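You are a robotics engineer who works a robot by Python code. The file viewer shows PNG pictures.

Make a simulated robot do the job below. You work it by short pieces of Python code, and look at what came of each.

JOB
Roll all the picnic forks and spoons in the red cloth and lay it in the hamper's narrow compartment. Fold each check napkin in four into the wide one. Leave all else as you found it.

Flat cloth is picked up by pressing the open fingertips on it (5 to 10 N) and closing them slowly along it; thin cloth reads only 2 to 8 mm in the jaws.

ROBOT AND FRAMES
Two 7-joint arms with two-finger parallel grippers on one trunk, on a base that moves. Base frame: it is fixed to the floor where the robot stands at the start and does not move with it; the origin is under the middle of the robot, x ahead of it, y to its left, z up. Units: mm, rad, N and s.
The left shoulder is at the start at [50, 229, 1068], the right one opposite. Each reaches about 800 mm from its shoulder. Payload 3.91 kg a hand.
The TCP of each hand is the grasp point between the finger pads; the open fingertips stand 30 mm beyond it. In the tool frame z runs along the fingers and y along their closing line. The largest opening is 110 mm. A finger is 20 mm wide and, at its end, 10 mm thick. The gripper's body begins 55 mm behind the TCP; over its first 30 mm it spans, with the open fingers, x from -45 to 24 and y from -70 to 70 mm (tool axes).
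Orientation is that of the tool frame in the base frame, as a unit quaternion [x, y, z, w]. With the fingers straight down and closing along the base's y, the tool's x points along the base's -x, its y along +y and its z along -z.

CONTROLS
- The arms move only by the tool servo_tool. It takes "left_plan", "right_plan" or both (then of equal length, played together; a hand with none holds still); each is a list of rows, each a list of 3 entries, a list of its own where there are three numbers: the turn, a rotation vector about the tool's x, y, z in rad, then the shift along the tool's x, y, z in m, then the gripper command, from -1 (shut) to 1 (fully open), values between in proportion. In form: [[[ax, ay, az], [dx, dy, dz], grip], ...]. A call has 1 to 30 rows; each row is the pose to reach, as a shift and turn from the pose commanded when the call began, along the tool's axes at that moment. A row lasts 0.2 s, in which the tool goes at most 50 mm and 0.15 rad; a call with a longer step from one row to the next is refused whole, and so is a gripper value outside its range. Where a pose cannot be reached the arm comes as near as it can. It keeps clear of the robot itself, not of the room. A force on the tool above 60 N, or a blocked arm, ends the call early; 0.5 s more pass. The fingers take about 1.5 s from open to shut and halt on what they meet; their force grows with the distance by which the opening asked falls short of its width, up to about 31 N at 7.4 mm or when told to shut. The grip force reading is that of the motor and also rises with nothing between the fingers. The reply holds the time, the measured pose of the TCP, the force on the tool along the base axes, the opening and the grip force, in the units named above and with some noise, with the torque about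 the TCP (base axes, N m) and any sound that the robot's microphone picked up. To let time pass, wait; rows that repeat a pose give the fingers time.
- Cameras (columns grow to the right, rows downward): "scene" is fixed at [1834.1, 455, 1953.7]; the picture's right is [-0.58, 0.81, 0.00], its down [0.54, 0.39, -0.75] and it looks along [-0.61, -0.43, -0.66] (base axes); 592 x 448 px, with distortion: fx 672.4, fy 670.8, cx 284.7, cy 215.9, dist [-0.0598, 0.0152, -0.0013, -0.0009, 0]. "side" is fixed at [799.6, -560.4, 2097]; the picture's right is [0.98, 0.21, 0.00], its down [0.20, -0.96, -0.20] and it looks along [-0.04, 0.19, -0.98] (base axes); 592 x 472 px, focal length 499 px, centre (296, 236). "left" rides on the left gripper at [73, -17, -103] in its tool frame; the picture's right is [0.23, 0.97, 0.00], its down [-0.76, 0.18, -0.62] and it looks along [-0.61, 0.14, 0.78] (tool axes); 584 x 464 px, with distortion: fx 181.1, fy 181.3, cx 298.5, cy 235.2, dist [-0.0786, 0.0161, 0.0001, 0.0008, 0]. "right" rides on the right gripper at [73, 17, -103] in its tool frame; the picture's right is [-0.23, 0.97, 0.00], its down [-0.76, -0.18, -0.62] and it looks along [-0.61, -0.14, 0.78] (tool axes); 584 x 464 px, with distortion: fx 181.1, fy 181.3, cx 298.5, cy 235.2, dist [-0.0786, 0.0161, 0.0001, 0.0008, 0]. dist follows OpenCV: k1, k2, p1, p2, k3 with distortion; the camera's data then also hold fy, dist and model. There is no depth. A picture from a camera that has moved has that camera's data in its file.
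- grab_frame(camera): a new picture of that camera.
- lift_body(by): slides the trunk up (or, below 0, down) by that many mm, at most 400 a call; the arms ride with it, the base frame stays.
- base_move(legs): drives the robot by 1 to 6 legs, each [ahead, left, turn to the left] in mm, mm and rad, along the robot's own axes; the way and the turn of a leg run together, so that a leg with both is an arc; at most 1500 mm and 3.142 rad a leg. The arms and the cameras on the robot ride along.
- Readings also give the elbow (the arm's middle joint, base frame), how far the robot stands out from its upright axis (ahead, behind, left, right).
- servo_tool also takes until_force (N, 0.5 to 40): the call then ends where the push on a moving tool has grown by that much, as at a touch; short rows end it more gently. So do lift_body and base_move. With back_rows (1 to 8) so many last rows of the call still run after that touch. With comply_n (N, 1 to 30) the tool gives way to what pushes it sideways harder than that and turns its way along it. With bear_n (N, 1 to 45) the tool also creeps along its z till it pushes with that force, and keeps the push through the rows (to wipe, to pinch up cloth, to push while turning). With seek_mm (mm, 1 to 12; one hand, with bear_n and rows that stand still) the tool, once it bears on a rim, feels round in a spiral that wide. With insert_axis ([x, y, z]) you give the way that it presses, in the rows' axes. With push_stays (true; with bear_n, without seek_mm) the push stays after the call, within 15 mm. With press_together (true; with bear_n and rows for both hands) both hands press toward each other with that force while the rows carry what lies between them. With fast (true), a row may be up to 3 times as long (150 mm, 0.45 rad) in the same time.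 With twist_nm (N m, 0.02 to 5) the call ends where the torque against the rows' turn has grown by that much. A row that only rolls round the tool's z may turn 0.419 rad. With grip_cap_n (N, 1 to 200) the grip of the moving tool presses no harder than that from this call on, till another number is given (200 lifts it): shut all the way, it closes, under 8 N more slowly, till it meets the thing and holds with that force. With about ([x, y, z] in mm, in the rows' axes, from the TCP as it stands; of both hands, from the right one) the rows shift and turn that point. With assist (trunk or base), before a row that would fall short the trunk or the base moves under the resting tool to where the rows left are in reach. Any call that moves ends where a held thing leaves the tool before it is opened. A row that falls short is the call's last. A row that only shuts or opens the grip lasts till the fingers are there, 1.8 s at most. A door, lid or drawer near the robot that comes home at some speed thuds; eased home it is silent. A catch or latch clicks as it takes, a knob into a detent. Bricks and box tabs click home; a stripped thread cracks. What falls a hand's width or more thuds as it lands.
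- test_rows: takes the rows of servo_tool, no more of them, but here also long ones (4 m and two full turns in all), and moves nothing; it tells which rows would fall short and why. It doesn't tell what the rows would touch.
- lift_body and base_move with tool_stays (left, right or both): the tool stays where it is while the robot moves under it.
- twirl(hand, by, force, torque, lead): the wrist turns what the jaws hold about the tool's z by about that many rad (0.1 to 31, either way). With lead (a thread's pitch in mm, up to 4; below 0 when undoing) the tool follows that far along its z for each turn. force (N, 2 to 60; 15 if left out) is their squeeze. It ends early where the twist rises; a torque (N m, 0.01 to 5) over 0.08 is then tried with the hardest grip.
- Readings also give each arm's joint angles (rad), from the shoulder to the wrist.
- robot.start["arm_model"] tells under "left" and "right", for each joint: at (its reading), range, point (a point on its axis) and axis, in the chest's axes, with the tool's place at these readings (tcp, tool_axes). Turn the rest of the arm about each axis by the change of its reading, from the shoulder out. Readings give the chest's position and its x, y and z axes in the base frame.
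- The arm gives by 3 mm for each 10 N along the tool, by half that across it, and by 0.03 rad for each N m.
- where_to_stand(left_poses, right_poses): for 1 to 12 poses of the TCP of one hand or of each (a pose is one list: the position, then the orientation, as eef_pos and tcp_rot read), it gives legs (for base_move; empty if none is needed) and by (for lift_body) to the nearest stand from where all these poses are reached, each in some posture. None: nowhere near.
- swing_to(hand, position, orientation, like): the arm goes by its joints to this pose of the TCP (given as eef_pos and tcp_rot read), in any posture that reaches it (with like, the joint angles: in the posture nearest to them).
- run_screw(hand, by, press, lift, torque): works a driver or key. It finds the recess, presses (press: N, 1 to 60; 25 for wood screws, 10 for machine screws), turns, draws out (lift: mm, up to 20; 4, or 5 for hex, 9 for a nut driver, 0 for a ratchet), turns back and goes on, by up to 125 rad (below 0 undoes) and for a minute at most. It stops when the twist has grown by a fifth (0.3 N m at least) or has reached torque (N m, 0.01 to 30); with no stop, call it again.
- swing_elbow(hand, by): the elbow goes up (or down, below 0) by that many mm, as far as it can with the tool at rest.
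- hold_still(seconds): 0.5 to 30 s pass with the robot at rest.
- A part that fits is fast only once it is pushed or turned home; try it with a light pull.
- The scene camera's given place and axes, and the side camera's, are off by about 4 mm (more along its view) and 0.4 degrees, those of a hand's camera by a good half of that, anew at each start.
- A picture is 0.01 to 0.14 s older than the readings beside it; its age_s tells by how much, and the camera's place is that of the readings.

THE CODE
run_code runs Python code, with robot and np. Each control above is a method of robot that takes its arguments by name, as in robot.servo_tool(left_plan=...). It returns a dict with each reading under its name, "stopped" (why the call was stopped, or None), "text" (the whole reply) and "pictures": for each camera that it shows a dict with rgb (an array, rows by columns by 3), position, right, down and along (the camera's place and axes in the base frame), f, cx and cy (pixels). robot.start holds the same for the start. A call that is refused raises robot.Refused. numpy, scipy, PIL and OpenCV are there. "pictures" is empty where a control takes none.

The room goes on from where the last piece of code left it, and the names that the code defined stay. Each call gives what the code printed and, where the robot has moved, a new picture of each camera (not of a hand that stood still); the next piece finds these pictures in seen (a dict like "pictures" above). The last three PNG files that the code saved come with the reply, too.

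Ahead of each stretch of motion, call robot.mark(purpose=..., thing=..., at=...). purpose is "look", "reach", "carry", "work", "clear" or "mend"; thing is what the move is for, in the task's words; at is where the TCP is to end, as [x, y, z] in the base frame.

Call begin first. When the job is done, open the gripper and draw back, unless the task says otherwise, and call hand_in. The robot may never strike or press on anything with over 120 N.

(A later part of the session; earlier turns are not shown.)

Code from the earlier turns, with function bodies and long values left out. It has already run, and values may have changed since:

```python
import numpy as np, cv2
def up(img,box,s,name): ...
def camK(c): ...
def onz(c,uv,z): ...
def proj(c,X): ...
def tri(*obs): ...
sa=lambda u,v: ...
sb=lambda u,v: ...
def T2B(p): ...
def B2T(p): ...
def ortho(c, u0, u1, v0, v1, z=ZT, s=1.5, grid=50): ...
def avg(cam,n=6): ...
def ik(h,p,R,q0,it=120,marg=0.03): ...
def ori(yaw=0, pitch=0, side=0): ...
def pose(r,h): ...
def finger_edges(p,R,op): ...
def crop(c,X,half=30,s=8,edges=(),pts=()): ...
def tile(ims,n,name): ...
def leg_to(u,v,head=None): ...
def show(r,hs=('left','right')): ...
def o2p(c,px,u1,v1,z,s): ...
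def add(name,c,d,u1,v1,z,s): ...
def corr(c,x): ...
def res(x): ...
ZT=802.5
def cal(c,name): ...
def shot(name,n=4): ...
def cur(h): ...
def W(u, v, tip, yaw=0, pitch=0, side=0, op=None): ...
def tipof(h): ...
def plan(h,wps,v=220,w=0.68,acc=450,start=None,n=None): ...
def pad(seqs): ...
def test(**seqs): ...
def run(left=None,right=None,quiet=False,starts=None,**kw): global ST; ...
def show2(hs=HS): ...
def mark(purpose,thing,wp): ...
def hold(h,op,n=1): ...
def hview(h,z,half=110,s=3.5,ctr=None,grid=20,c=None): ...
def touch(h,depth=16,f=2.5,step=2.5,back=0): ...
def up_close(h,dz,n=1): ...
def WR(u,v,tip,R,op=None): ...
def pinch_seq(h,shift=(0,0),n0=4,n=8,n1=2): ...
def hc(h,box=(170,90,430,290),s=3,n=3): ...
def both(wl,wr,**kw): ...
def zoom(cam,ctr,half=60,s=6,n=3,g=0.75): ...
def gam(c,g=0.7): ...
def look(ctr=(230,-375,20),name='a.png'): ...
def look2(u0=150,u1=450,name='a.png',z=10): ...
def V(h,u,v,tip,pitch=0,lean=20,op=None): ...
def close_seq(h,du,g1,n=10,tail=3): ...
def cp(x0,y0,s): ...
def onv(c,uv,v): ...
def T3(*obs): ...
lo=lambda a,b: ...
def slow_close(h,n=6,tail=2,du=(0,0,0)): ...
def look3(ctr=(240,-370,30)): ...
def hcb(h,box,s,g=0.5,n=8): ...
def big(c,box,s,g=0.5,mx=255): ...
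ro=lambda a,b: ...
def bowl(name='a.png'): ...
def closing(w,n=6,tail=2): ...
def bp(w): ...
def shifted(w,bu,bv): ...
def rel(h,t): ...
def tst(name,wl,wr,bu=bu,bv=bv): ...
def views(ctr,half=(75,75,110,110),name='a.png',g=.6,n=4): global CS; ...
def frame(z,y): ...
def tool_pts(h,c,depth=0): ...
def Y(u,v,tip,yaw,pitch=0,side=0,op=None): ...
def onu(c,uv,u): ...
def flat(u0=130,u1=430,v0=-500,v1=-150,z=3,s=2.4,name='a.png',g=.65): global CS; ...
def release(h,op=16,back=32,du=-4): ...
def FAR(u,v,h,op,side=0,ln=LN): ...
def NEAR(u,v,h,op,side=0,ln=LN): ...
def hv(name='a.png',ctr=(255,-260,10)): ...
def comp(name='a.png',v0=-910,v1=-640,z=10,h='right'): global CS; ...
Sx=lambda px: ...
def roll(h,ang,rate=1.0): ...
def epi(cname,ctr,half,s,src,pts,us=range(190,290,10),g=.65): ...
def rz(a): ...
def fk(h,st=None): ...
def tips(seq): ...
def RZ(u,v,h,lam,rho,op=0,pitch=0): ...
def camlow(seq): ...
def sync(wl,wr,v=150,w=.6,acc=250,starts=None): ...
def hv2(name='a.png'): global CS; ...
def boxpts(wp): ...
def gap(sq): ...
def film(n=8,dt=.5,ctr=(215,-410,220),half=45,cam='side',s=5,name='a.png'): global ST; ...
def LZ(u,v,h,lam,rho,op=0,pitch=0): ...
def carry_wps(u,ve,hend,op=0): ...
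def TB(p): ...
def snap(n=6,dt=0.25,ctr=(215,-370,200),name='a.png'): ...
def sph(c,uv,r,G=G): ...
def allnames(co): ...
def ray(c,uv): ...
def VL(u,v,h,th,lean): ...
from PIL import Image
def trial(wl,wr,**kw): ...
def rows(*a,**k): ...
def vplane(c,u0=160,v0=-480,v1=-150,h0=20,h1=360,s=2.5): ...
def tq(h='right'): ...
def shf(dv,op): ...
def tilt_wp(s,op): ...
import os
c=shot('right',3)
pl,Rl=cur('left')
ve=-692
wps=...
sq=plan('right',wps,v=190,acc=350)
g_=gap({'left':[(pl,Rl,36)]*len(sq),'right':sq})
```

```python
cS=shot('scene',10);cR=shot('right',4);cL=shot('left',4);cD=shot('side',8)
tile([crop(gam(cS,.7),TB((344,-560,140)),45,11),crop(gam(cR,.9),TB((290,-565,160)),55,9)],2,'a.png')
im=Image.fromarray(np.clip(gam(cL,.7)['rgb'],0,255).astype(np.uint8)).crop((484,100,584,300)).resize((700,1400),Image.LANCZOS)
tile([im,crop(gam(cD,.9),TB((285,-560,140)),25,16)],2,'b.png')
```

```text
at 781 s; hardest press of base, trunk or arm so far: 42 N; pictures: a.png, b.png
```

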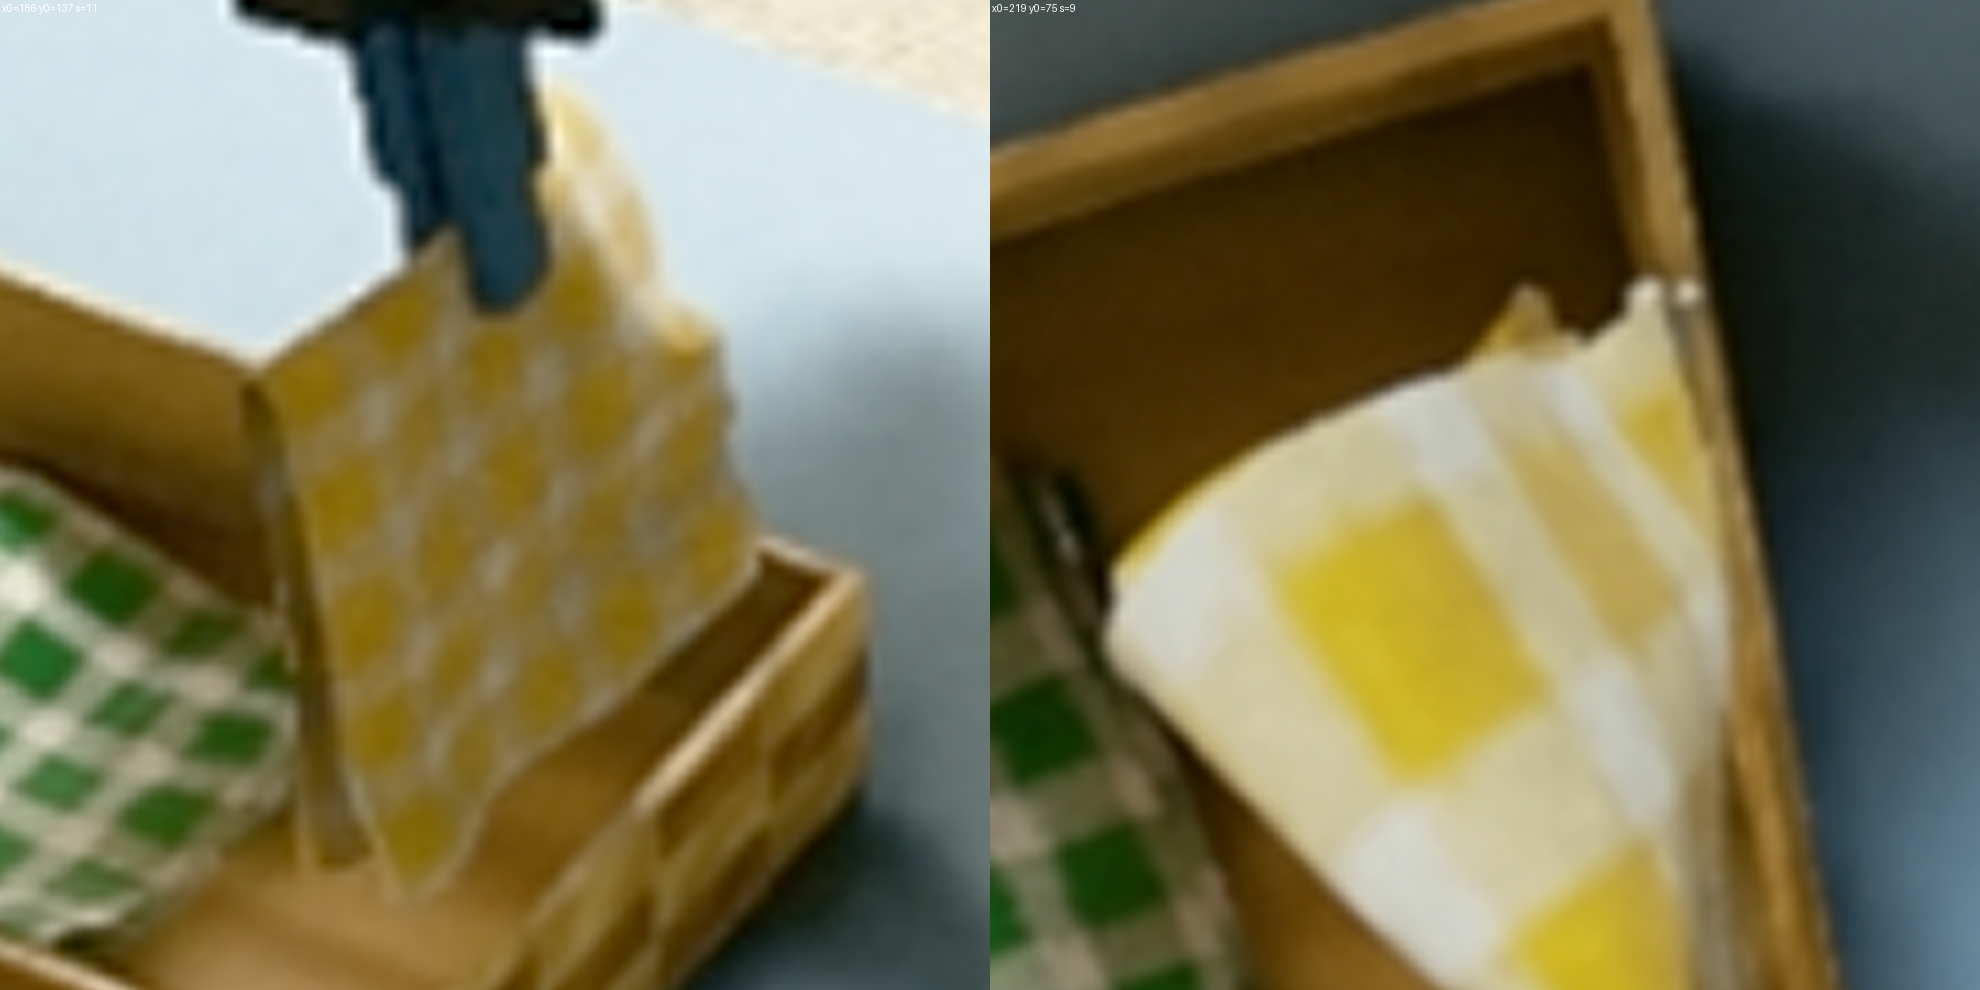

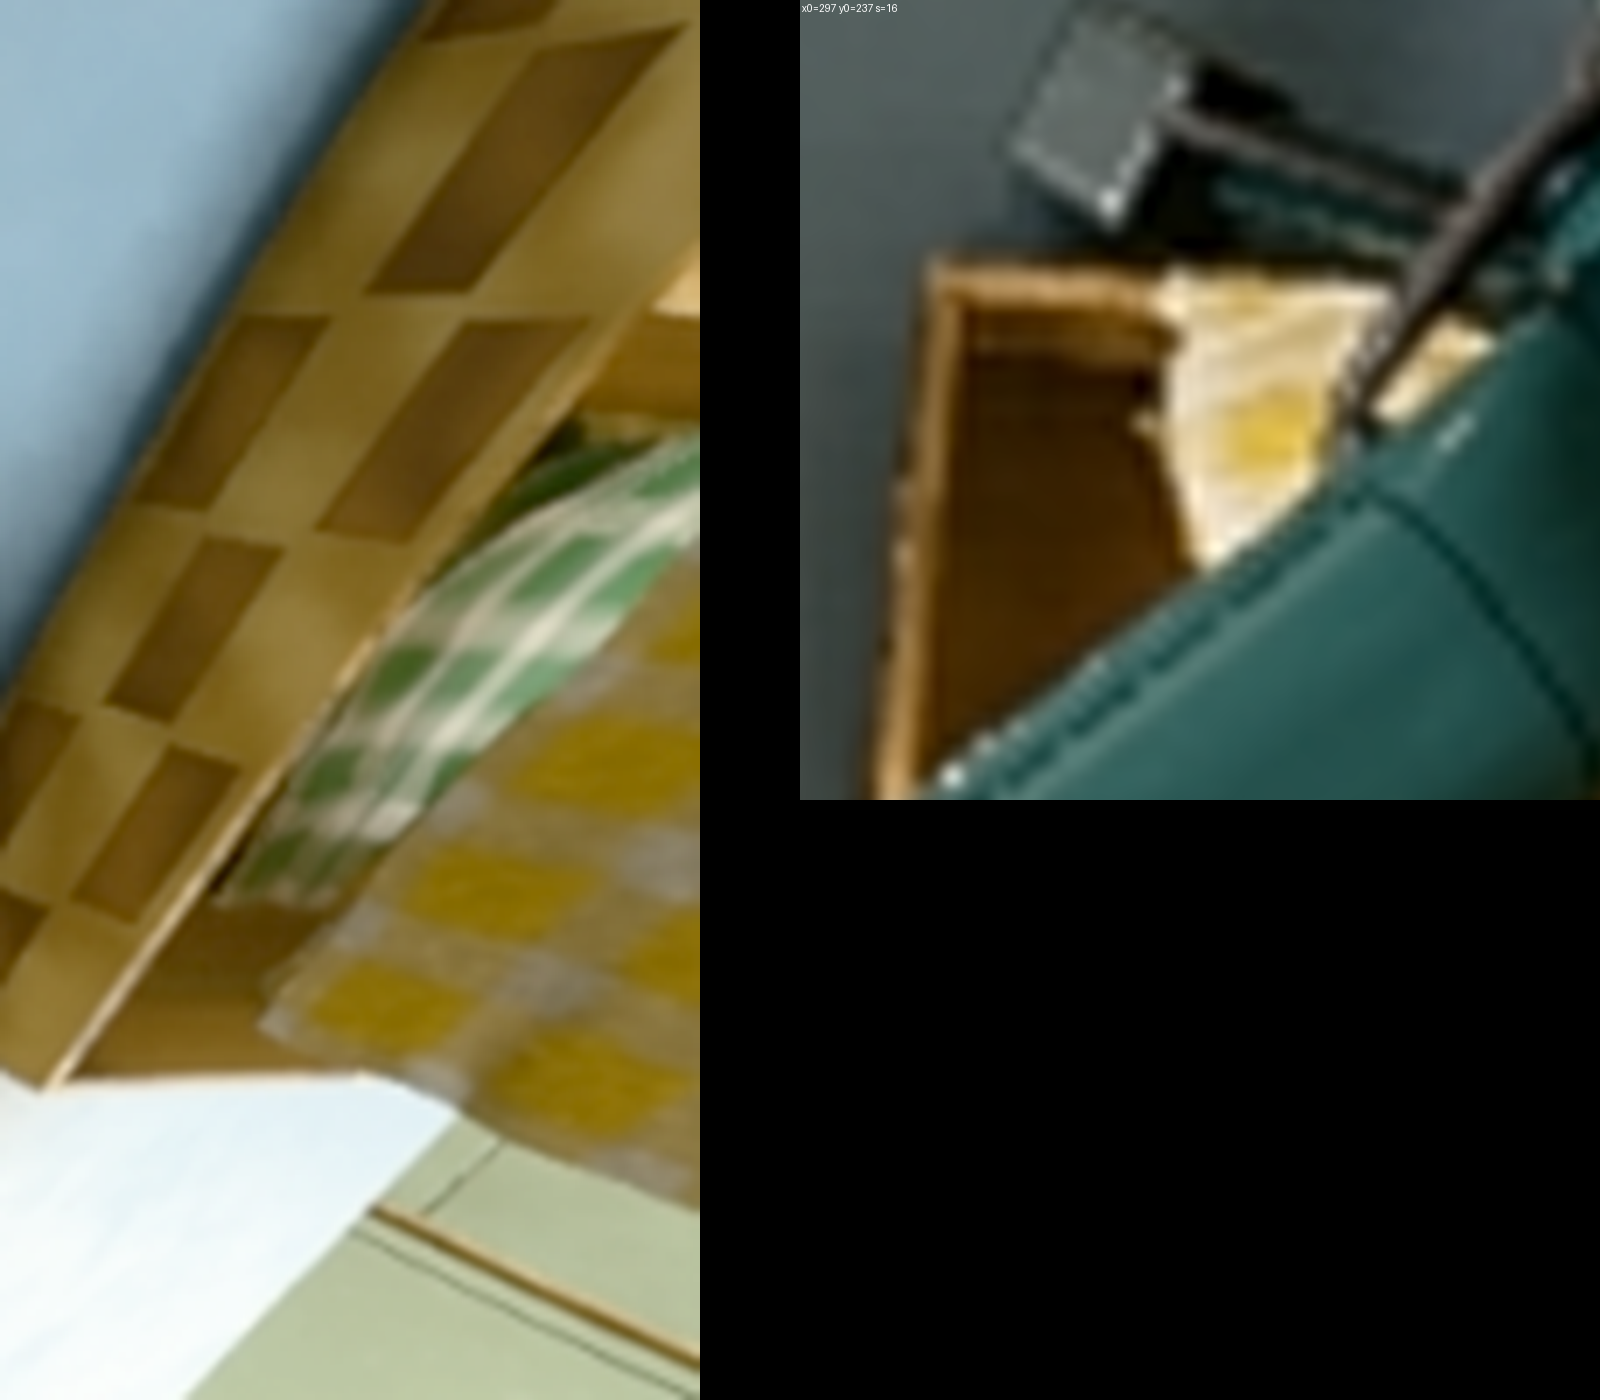

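```python
fS=cp(186,137,11);fR=cp(219,75,9);fL=cp(484,100,7);fD=cp(297,237,16)
print('near bottom top layer',T3((cS,fS(758,565)),(cL,fL(262,1020))))
print('near top',T3((cS,fS(548,88)),(cR,fR(1112-990,630))))
print('bump',T3((cS,fS(705,320)),(cR,fR(1645-990,290))),T3((cS,fS(705,320)),(cR,fR(1690-990,290))),T3((cS,fS(705,320)),(cD,fD(1170-800,285))))
print('low layer corner',T3((cR,fR(1527-990,290)),(cD,fD(1135-800,420))))
def onplane(c,uv,ax,val):
    p,d=ray(c,uv);P=B2T(p);D=B2T(p+d)-P;P=P-[0,0,ZT];t=(val-P[ax])/D[ax];return (P+t*D).round(1)
for u in(400,410,420): print(u,onplane(cS,fS(415,903),0,u),onplane(cS,fS(315,868),0,u),onplane(cS,fS(250,378),0,u))
```

```text
near bottom top layer (array([ 278.2, -538.7,   77.7]), [4.3, 4.3])
near top (array([ 285.2, -587.7,  205.2]), [4.6, 4.6])
bump (array([ 278.3, -546.8,  150.7]), [1.7, 1.7]) (array([ 280. , -544. ,  153.2]), [3.1, 3.1]) (array([ 279.4, -546.2,  151.9]), [1.7, 1.7])
low layer corner (array([ 276.1, -555.4,   89.7]), [1.0, 1.0])
400 [ 400.  -552.1   69.4] [ 400.  -578.5   68.2] [ 400.  -583.4  203.2]
410 [ 410.  -544.8   80.5] [ 410.  -570.9   79.3] [ 410.  -575.7  212.9]
420 [ 420.  -537.5   91.5] [ 420.  -563.3   90.4] [ 420.  -568.1  222.6]
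at 781 s; hardest press of base, trunk or arm so far: 42 N; pictures: none, as the robot has not moved
```

```python
def hgt(ca,cb,u,v,r=22,zs=range(2,45,2)):
    out=[]
    for z in zs:
        A=np.asarray(ortho(ca,u-r,u+r,v-r,v+r,z=ZT+z,s=1,grid=0),float)[...,0];B=np.asarray(ortho(cb,u-r,u+r,v-r,v+r,z=ZT+z,s=1,grid=0),float)[...,0]
        A=A-A.mean();B=B-B.mean();out.append((A*B).sum()/np.sqrt((A*A).sum()*(B*B).sum()))
    k=int(np.argmax(out));return list(zs)[k],round(out[k],2)
for u in(320,344,380):
    print(u,[(v,hgt(cS,cR,u,v),hgt(cD,cR,u,v)) for v in(-665,-695,-725,-755)])
```

```text
320 [(-665, (10, np.float64(0.89)), (14, np.float64(0.82))), (-695, (10, np.float64(0.87)), (12, np.float64(0.86))), (-725, (14, np.float64(0.81)), (18, np.float64(0.78))), (-755, (18, np.float64(0.89)), (22, np.float64(0.8)))]
344 [(-665, (8, np.float64(0.93)), (12, np.float64(0.88))), (-695, (8, np.float64(0.98)), (12, np.float64(0.89))), (-725, (10, np.float64(0.84)), (16, np.float64(0.84))), (-755, (16, np.float64(0.95)), (18, np.float64(0.88)))]
380 [(-665, (12, np.float64(0.5)), (14, np.float64(0.77))), (-695, (10, np.float64(0.87)), (12, np.float64(0.84))), (-725, (14, np.float64(0.71)), (16, np.float64(0.81))), (-755, (18, np.float64(0.77)), (20, np.float64(0.81)))]
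at 781 s; hardest press of base, trunk or arm so far: 42 N; pictures: none, as the robot has not moved
```

```python
ve=-710
wps=[W(345,-572,186,0,0,7,0),W(345,-572,150,0,0,8,0),W(345,-575,128,0,0,10,0),W(345,-619,104,0,0,12,0),W(345,ve+41,65,0,0,13,0),W(345,ve+12,39,0,0,13,0),W(345,ve,27,0,0,13,0)]
sq=plan('right',wps,v=95,acc=300)
test(right=sq)
mark('carry','yellow check napkin',wps[-1])
run(right=sq)
comp('a.png',v0=-830,v1=-520)
```

```text
15 rows: every row is in reach
t 784.9 stopped: None ["right joints allow a turn about the tool's z of: [5.934, -0.175]", 'hardest press of base, trunk or arm so far: 42 N', 'stops so far: 1']
  right tip [ 346.3 -710.2   25.9] z [ 0.    0.23 -0.97] y [-0.    0.97  0.23] F [ 0.6 -0.5  0. ] op 3.9 gf 5.6 q [ 1.53  0.78 -1.81  1.21 -1.28  1.23 -2.79]
at 785 s; hardest press of base, trunk or arm so far: 42 N; pictures: scene, right, side, a.png
```

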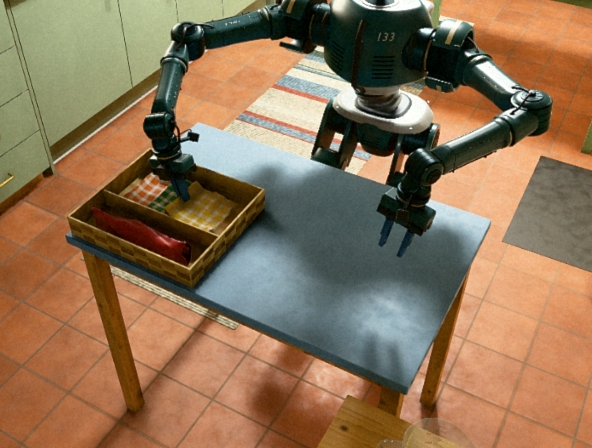

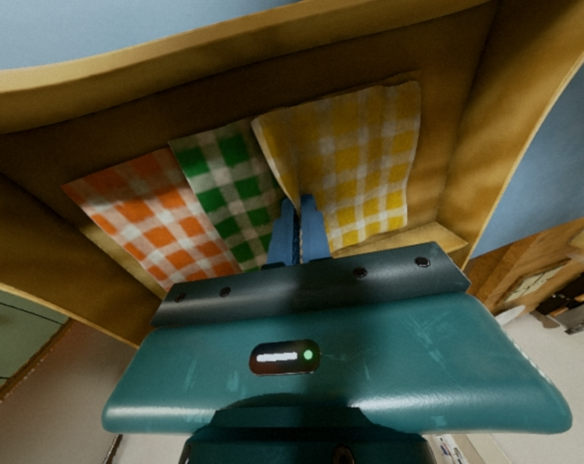

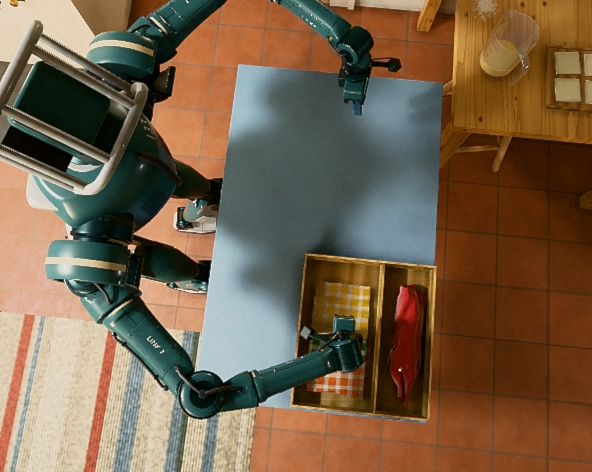

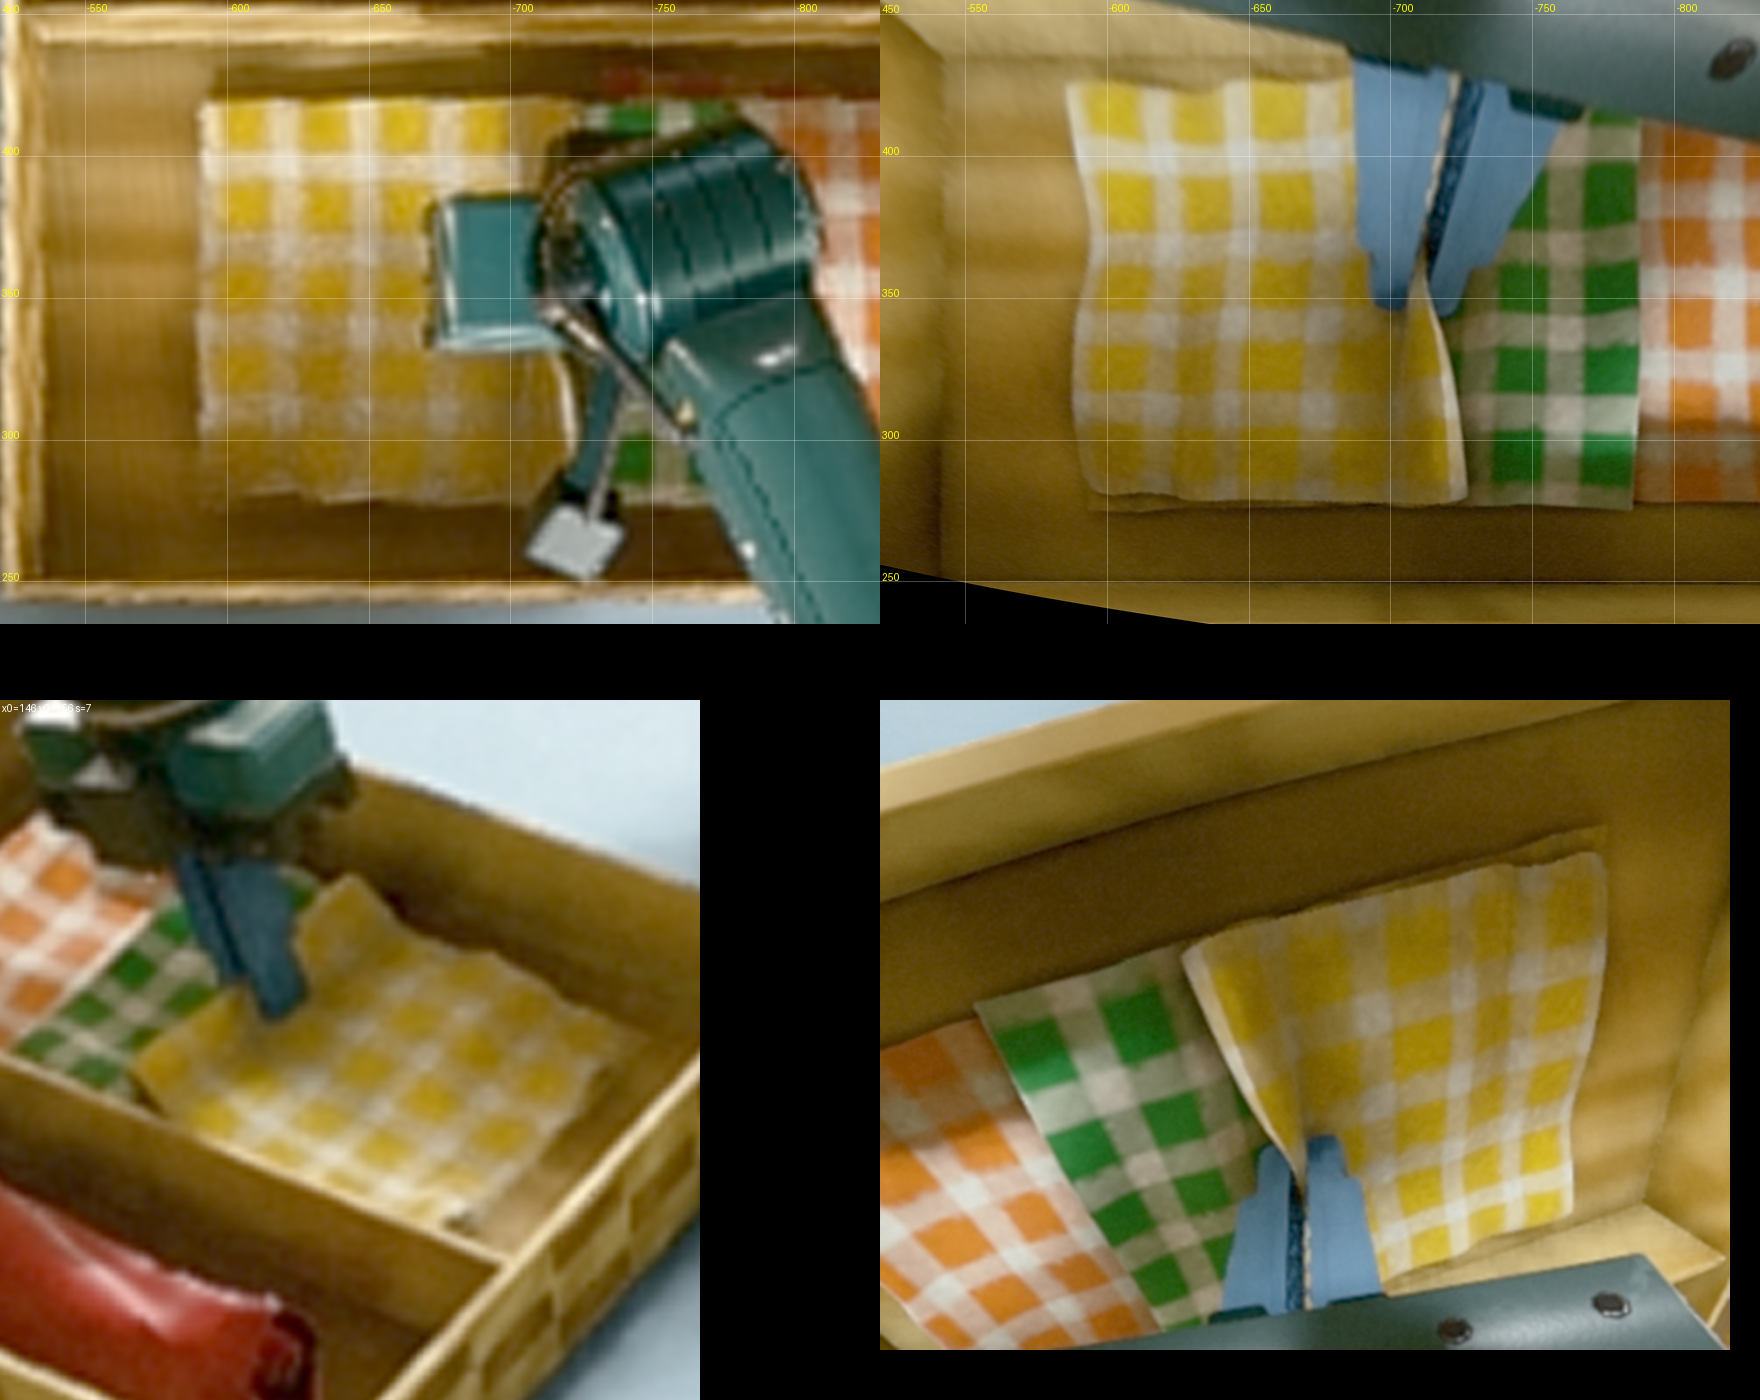

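```python
rel=[W(345.5,ve-8*(i+1)/7,26.5-2*(i+1)/7,0,0,13,34*(i+1)/7) for i in range(7)]
wps=[W(345,ve-9,70,0,0,12,36),W(335,ve-4,135,0,0,9,45),W(270,-685,175,0,4,5,60),W(180,-650,180,0,8,2,70)]
sq=rel+plan('right',wps,v=170,acc=350,start=rel[-1])
test(right=sq)
print(tips(sq).round(0))
```

```text
18 rows: every row is in reach
[[ 346. -711.   26.]
 [ 346. -712.   26.]
 [ 346. -713.   26.]
 [ 346. -715.   25.]
 [ 346. -716.   25.]
 [ 346. -717.   25.]
 [ 346. -718.   24.]
 [ 345. -719.   35.]
 [ 345. -719.   60.]
 [ 344. -718.   92.]
 [ 338. -716.  124.]
 [ 323. -709.  150.]
 [ 299. -697.  166.]
 [ 271. -685.  175.]
 [ 242. -674.  178.]
 [ 213. -662.  179.]
 [ 190. -654.  180.]
 [ 180. -650.  180.]]
at 785 s; hardest press of base, trunk or arm so far: 42 N; pictures: scene, side
```

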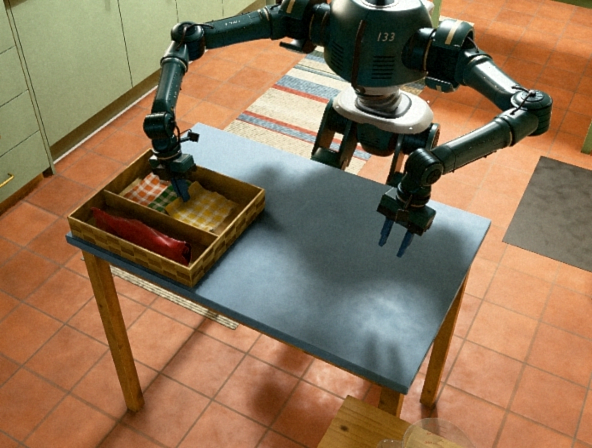

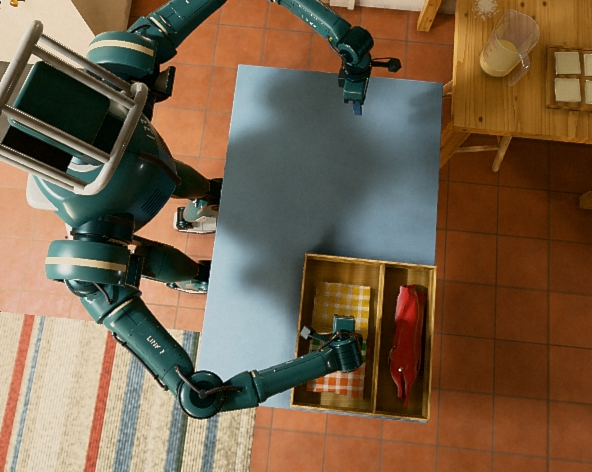

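```python
mark('clear','yellow check napkin',wps[-1])
run(right=sq)
CS={k:shot(k,8 if k!='right' else 4) for k in('side','scene','right')}
tile([ortho(gam(CS['side'],.65),225,595,-915,-510,z=ZT+15,s=2.3,grid=50),crop(gam(CS['scene'],.65),TB((408,-712,25)),112,4)],2,'a.png')
tile([crop(gam(CS['right'],.65),TB((400,-712,20)),150,5)],1,'b.png')
```

```text
t 788.8 stopped: None ["right joints allow a turn about the tool's z of: [5.061, -0.873]", 'hardest press of base, trunk or arm so far: 42 N', 'stops so far: 1']
  right tip [ 179.4 -648.6  179.9] z [ 0.14  0.04 -0.99] y [0.   1.   0.04] F [ 0.5 -0.6 -0.7] op 69.4 gf 0.0 q [ 1.99  1.05 -1.8   2.18 -1.43  1.47 -2.02]
at 789 s; hardest press of base, trunk or arm so far: 42 N; pictures: scene, right, side, a.png, b.png
```

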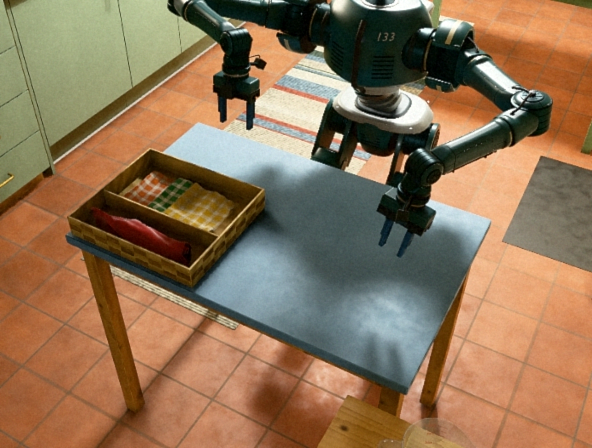

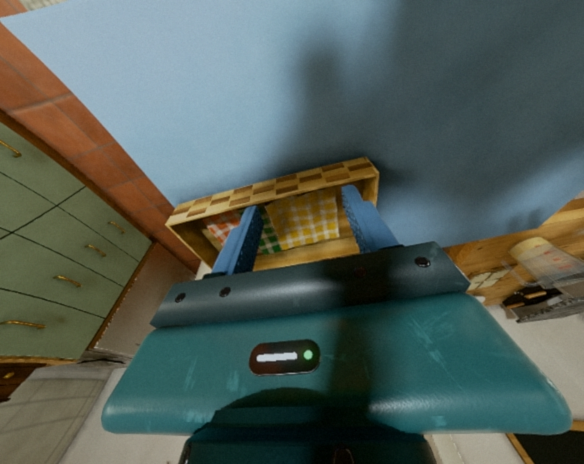

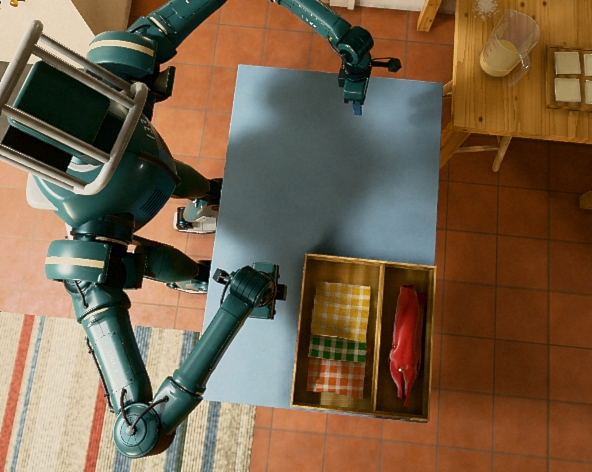

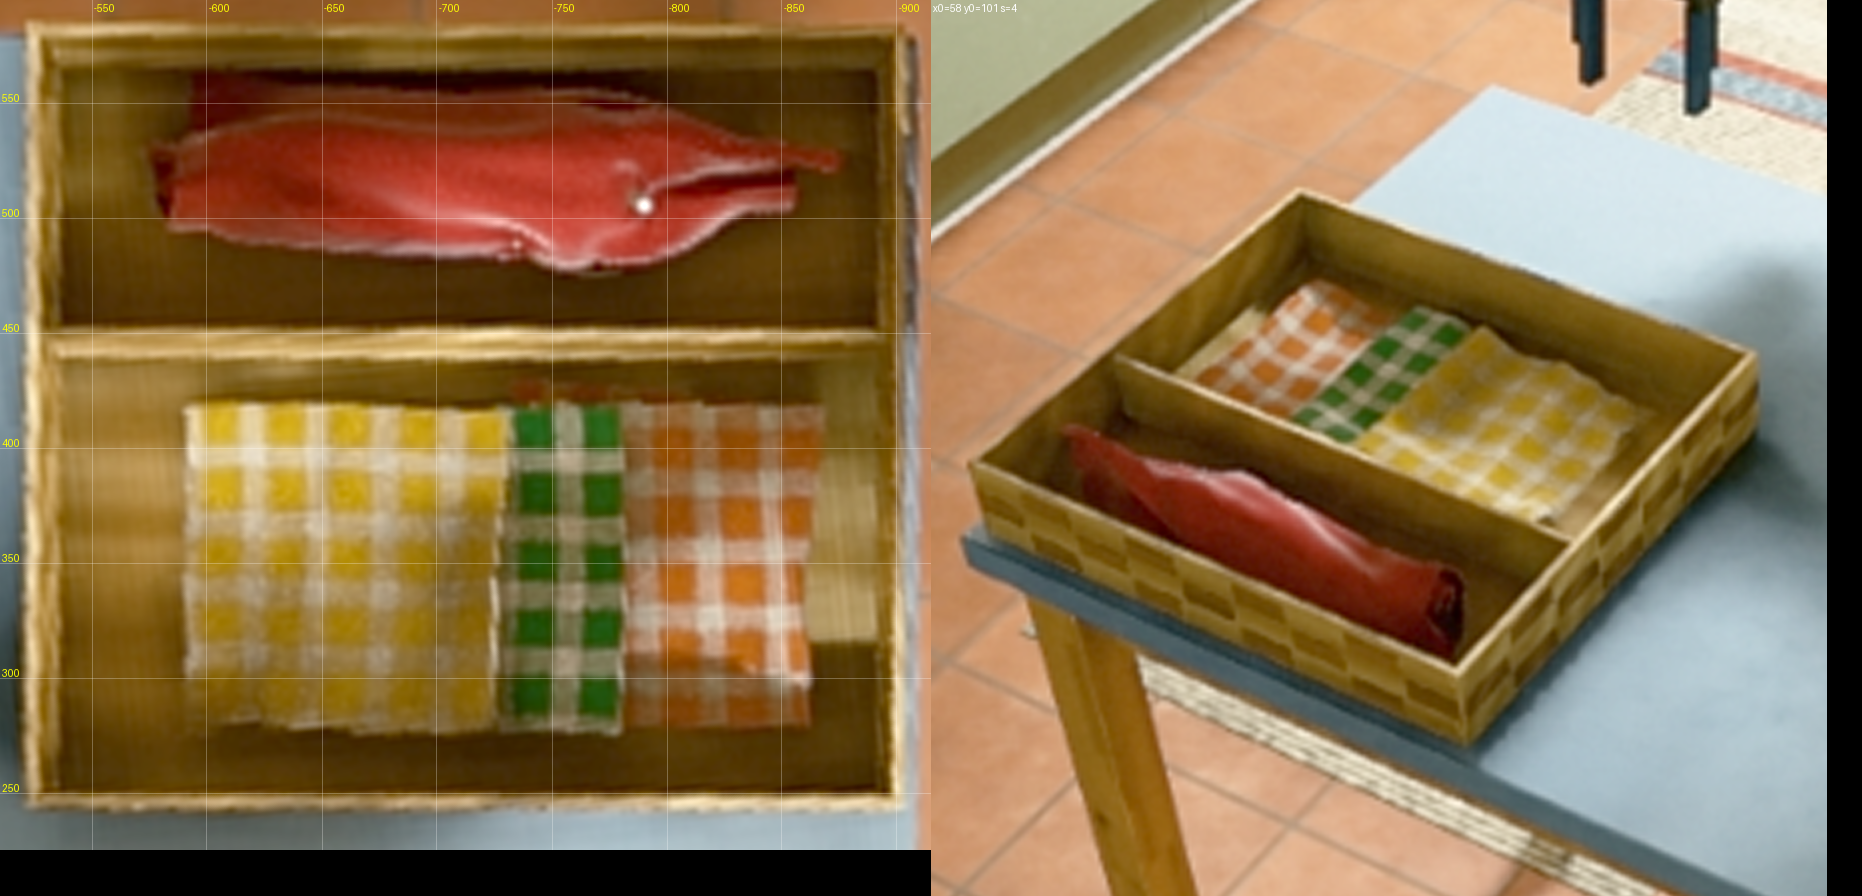

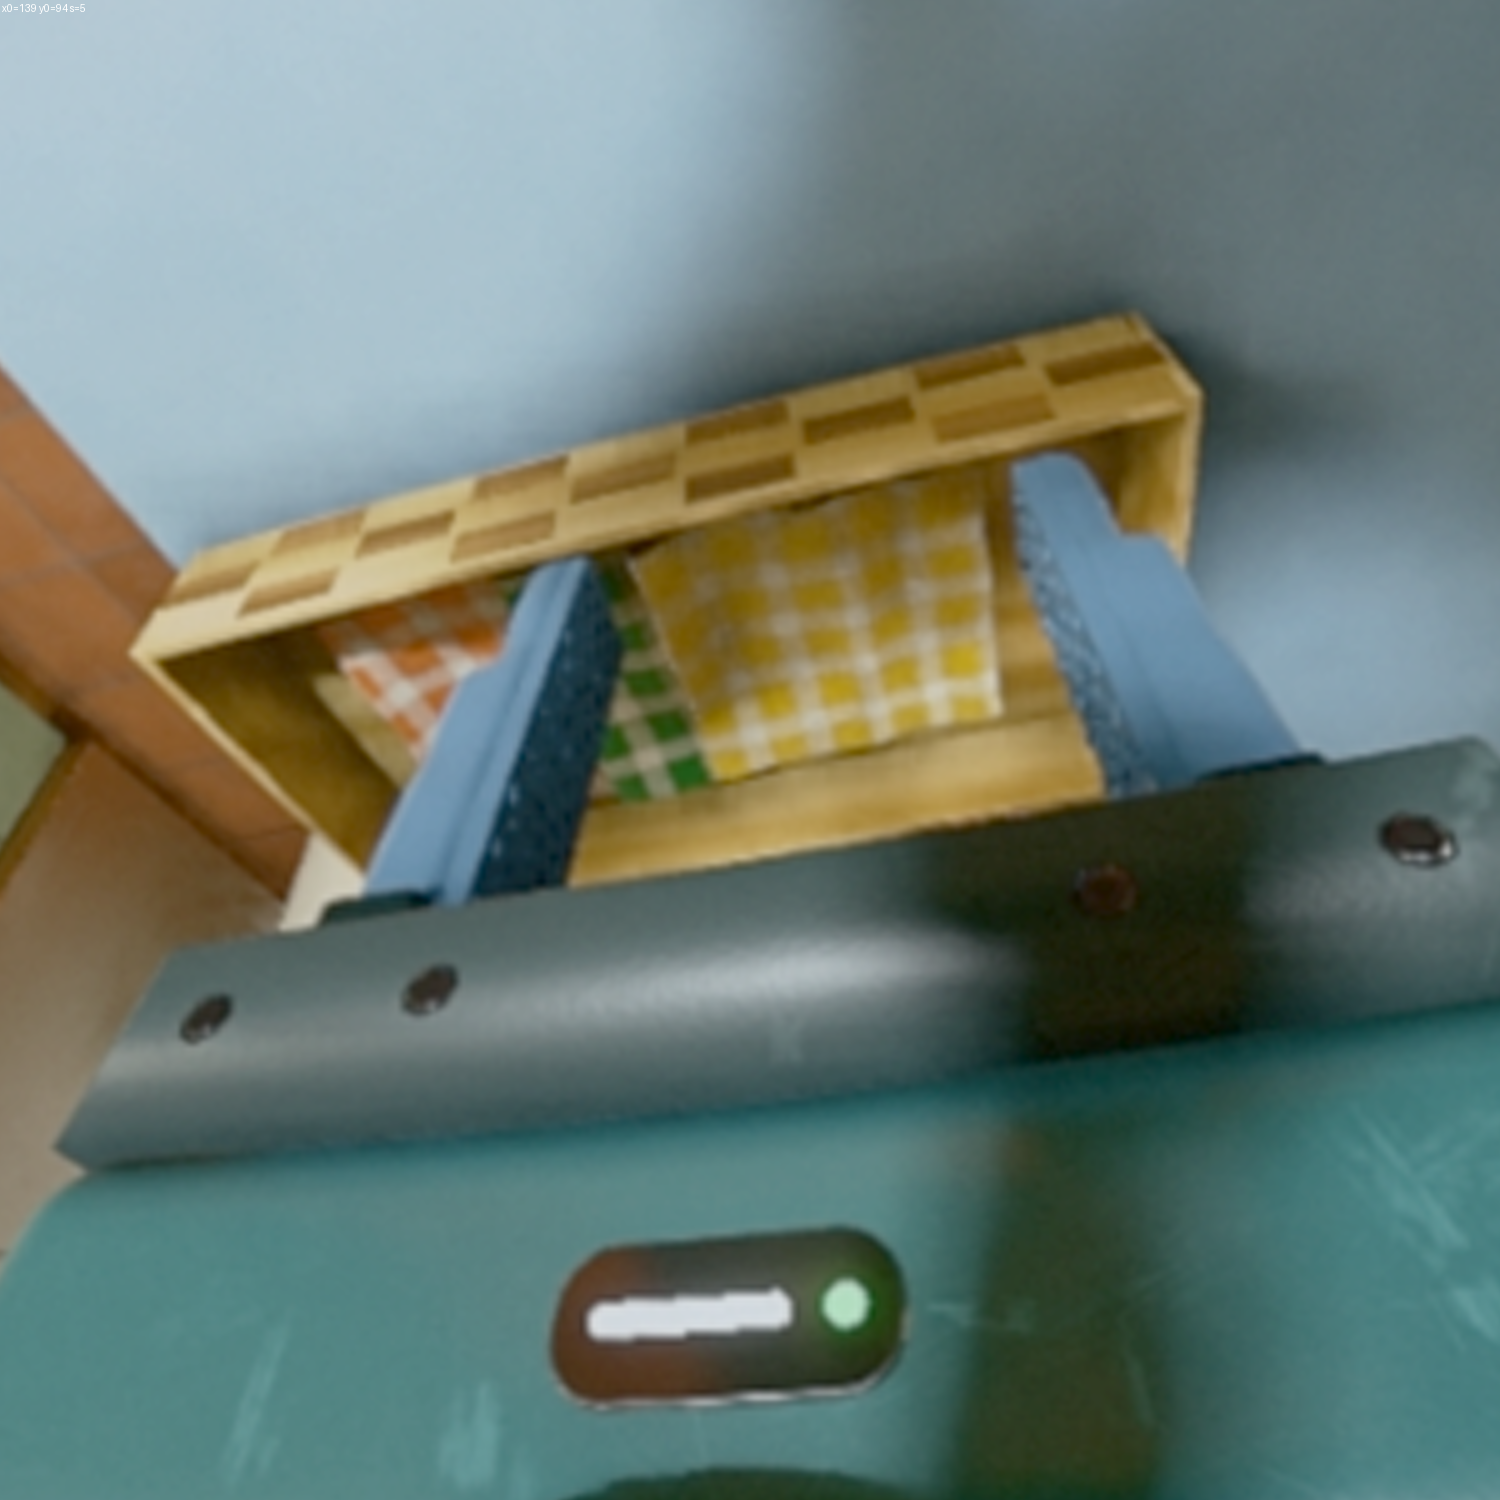

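```python
P0=robot.start['pictures']
def im(c,s=1.6):
    I=Image.fromarray(np.clip(c['rgb'],0,255).astype(np.uint8));return I.resize((int(I.width*s),int(I.height*s)),Image.LANCZOS)
tile([im(P0['side']),im(CS['side']),im(P0['scene']),im(CS['scene'])],2,'a.png')
tile([ortho(gam(P0['side'],.65),225,595,-915,-510,z=ZT+60,s=2.3,grid=50),ortho(gam(CS['side'],.65),225,595,-915,-510,z=ZT+60,s=2.3,grid=50)],2,'b.png')
```

```text
at 789 s; hardest press of base, trunk or arm so far: 42 N; pictures: a.png, b.png
```

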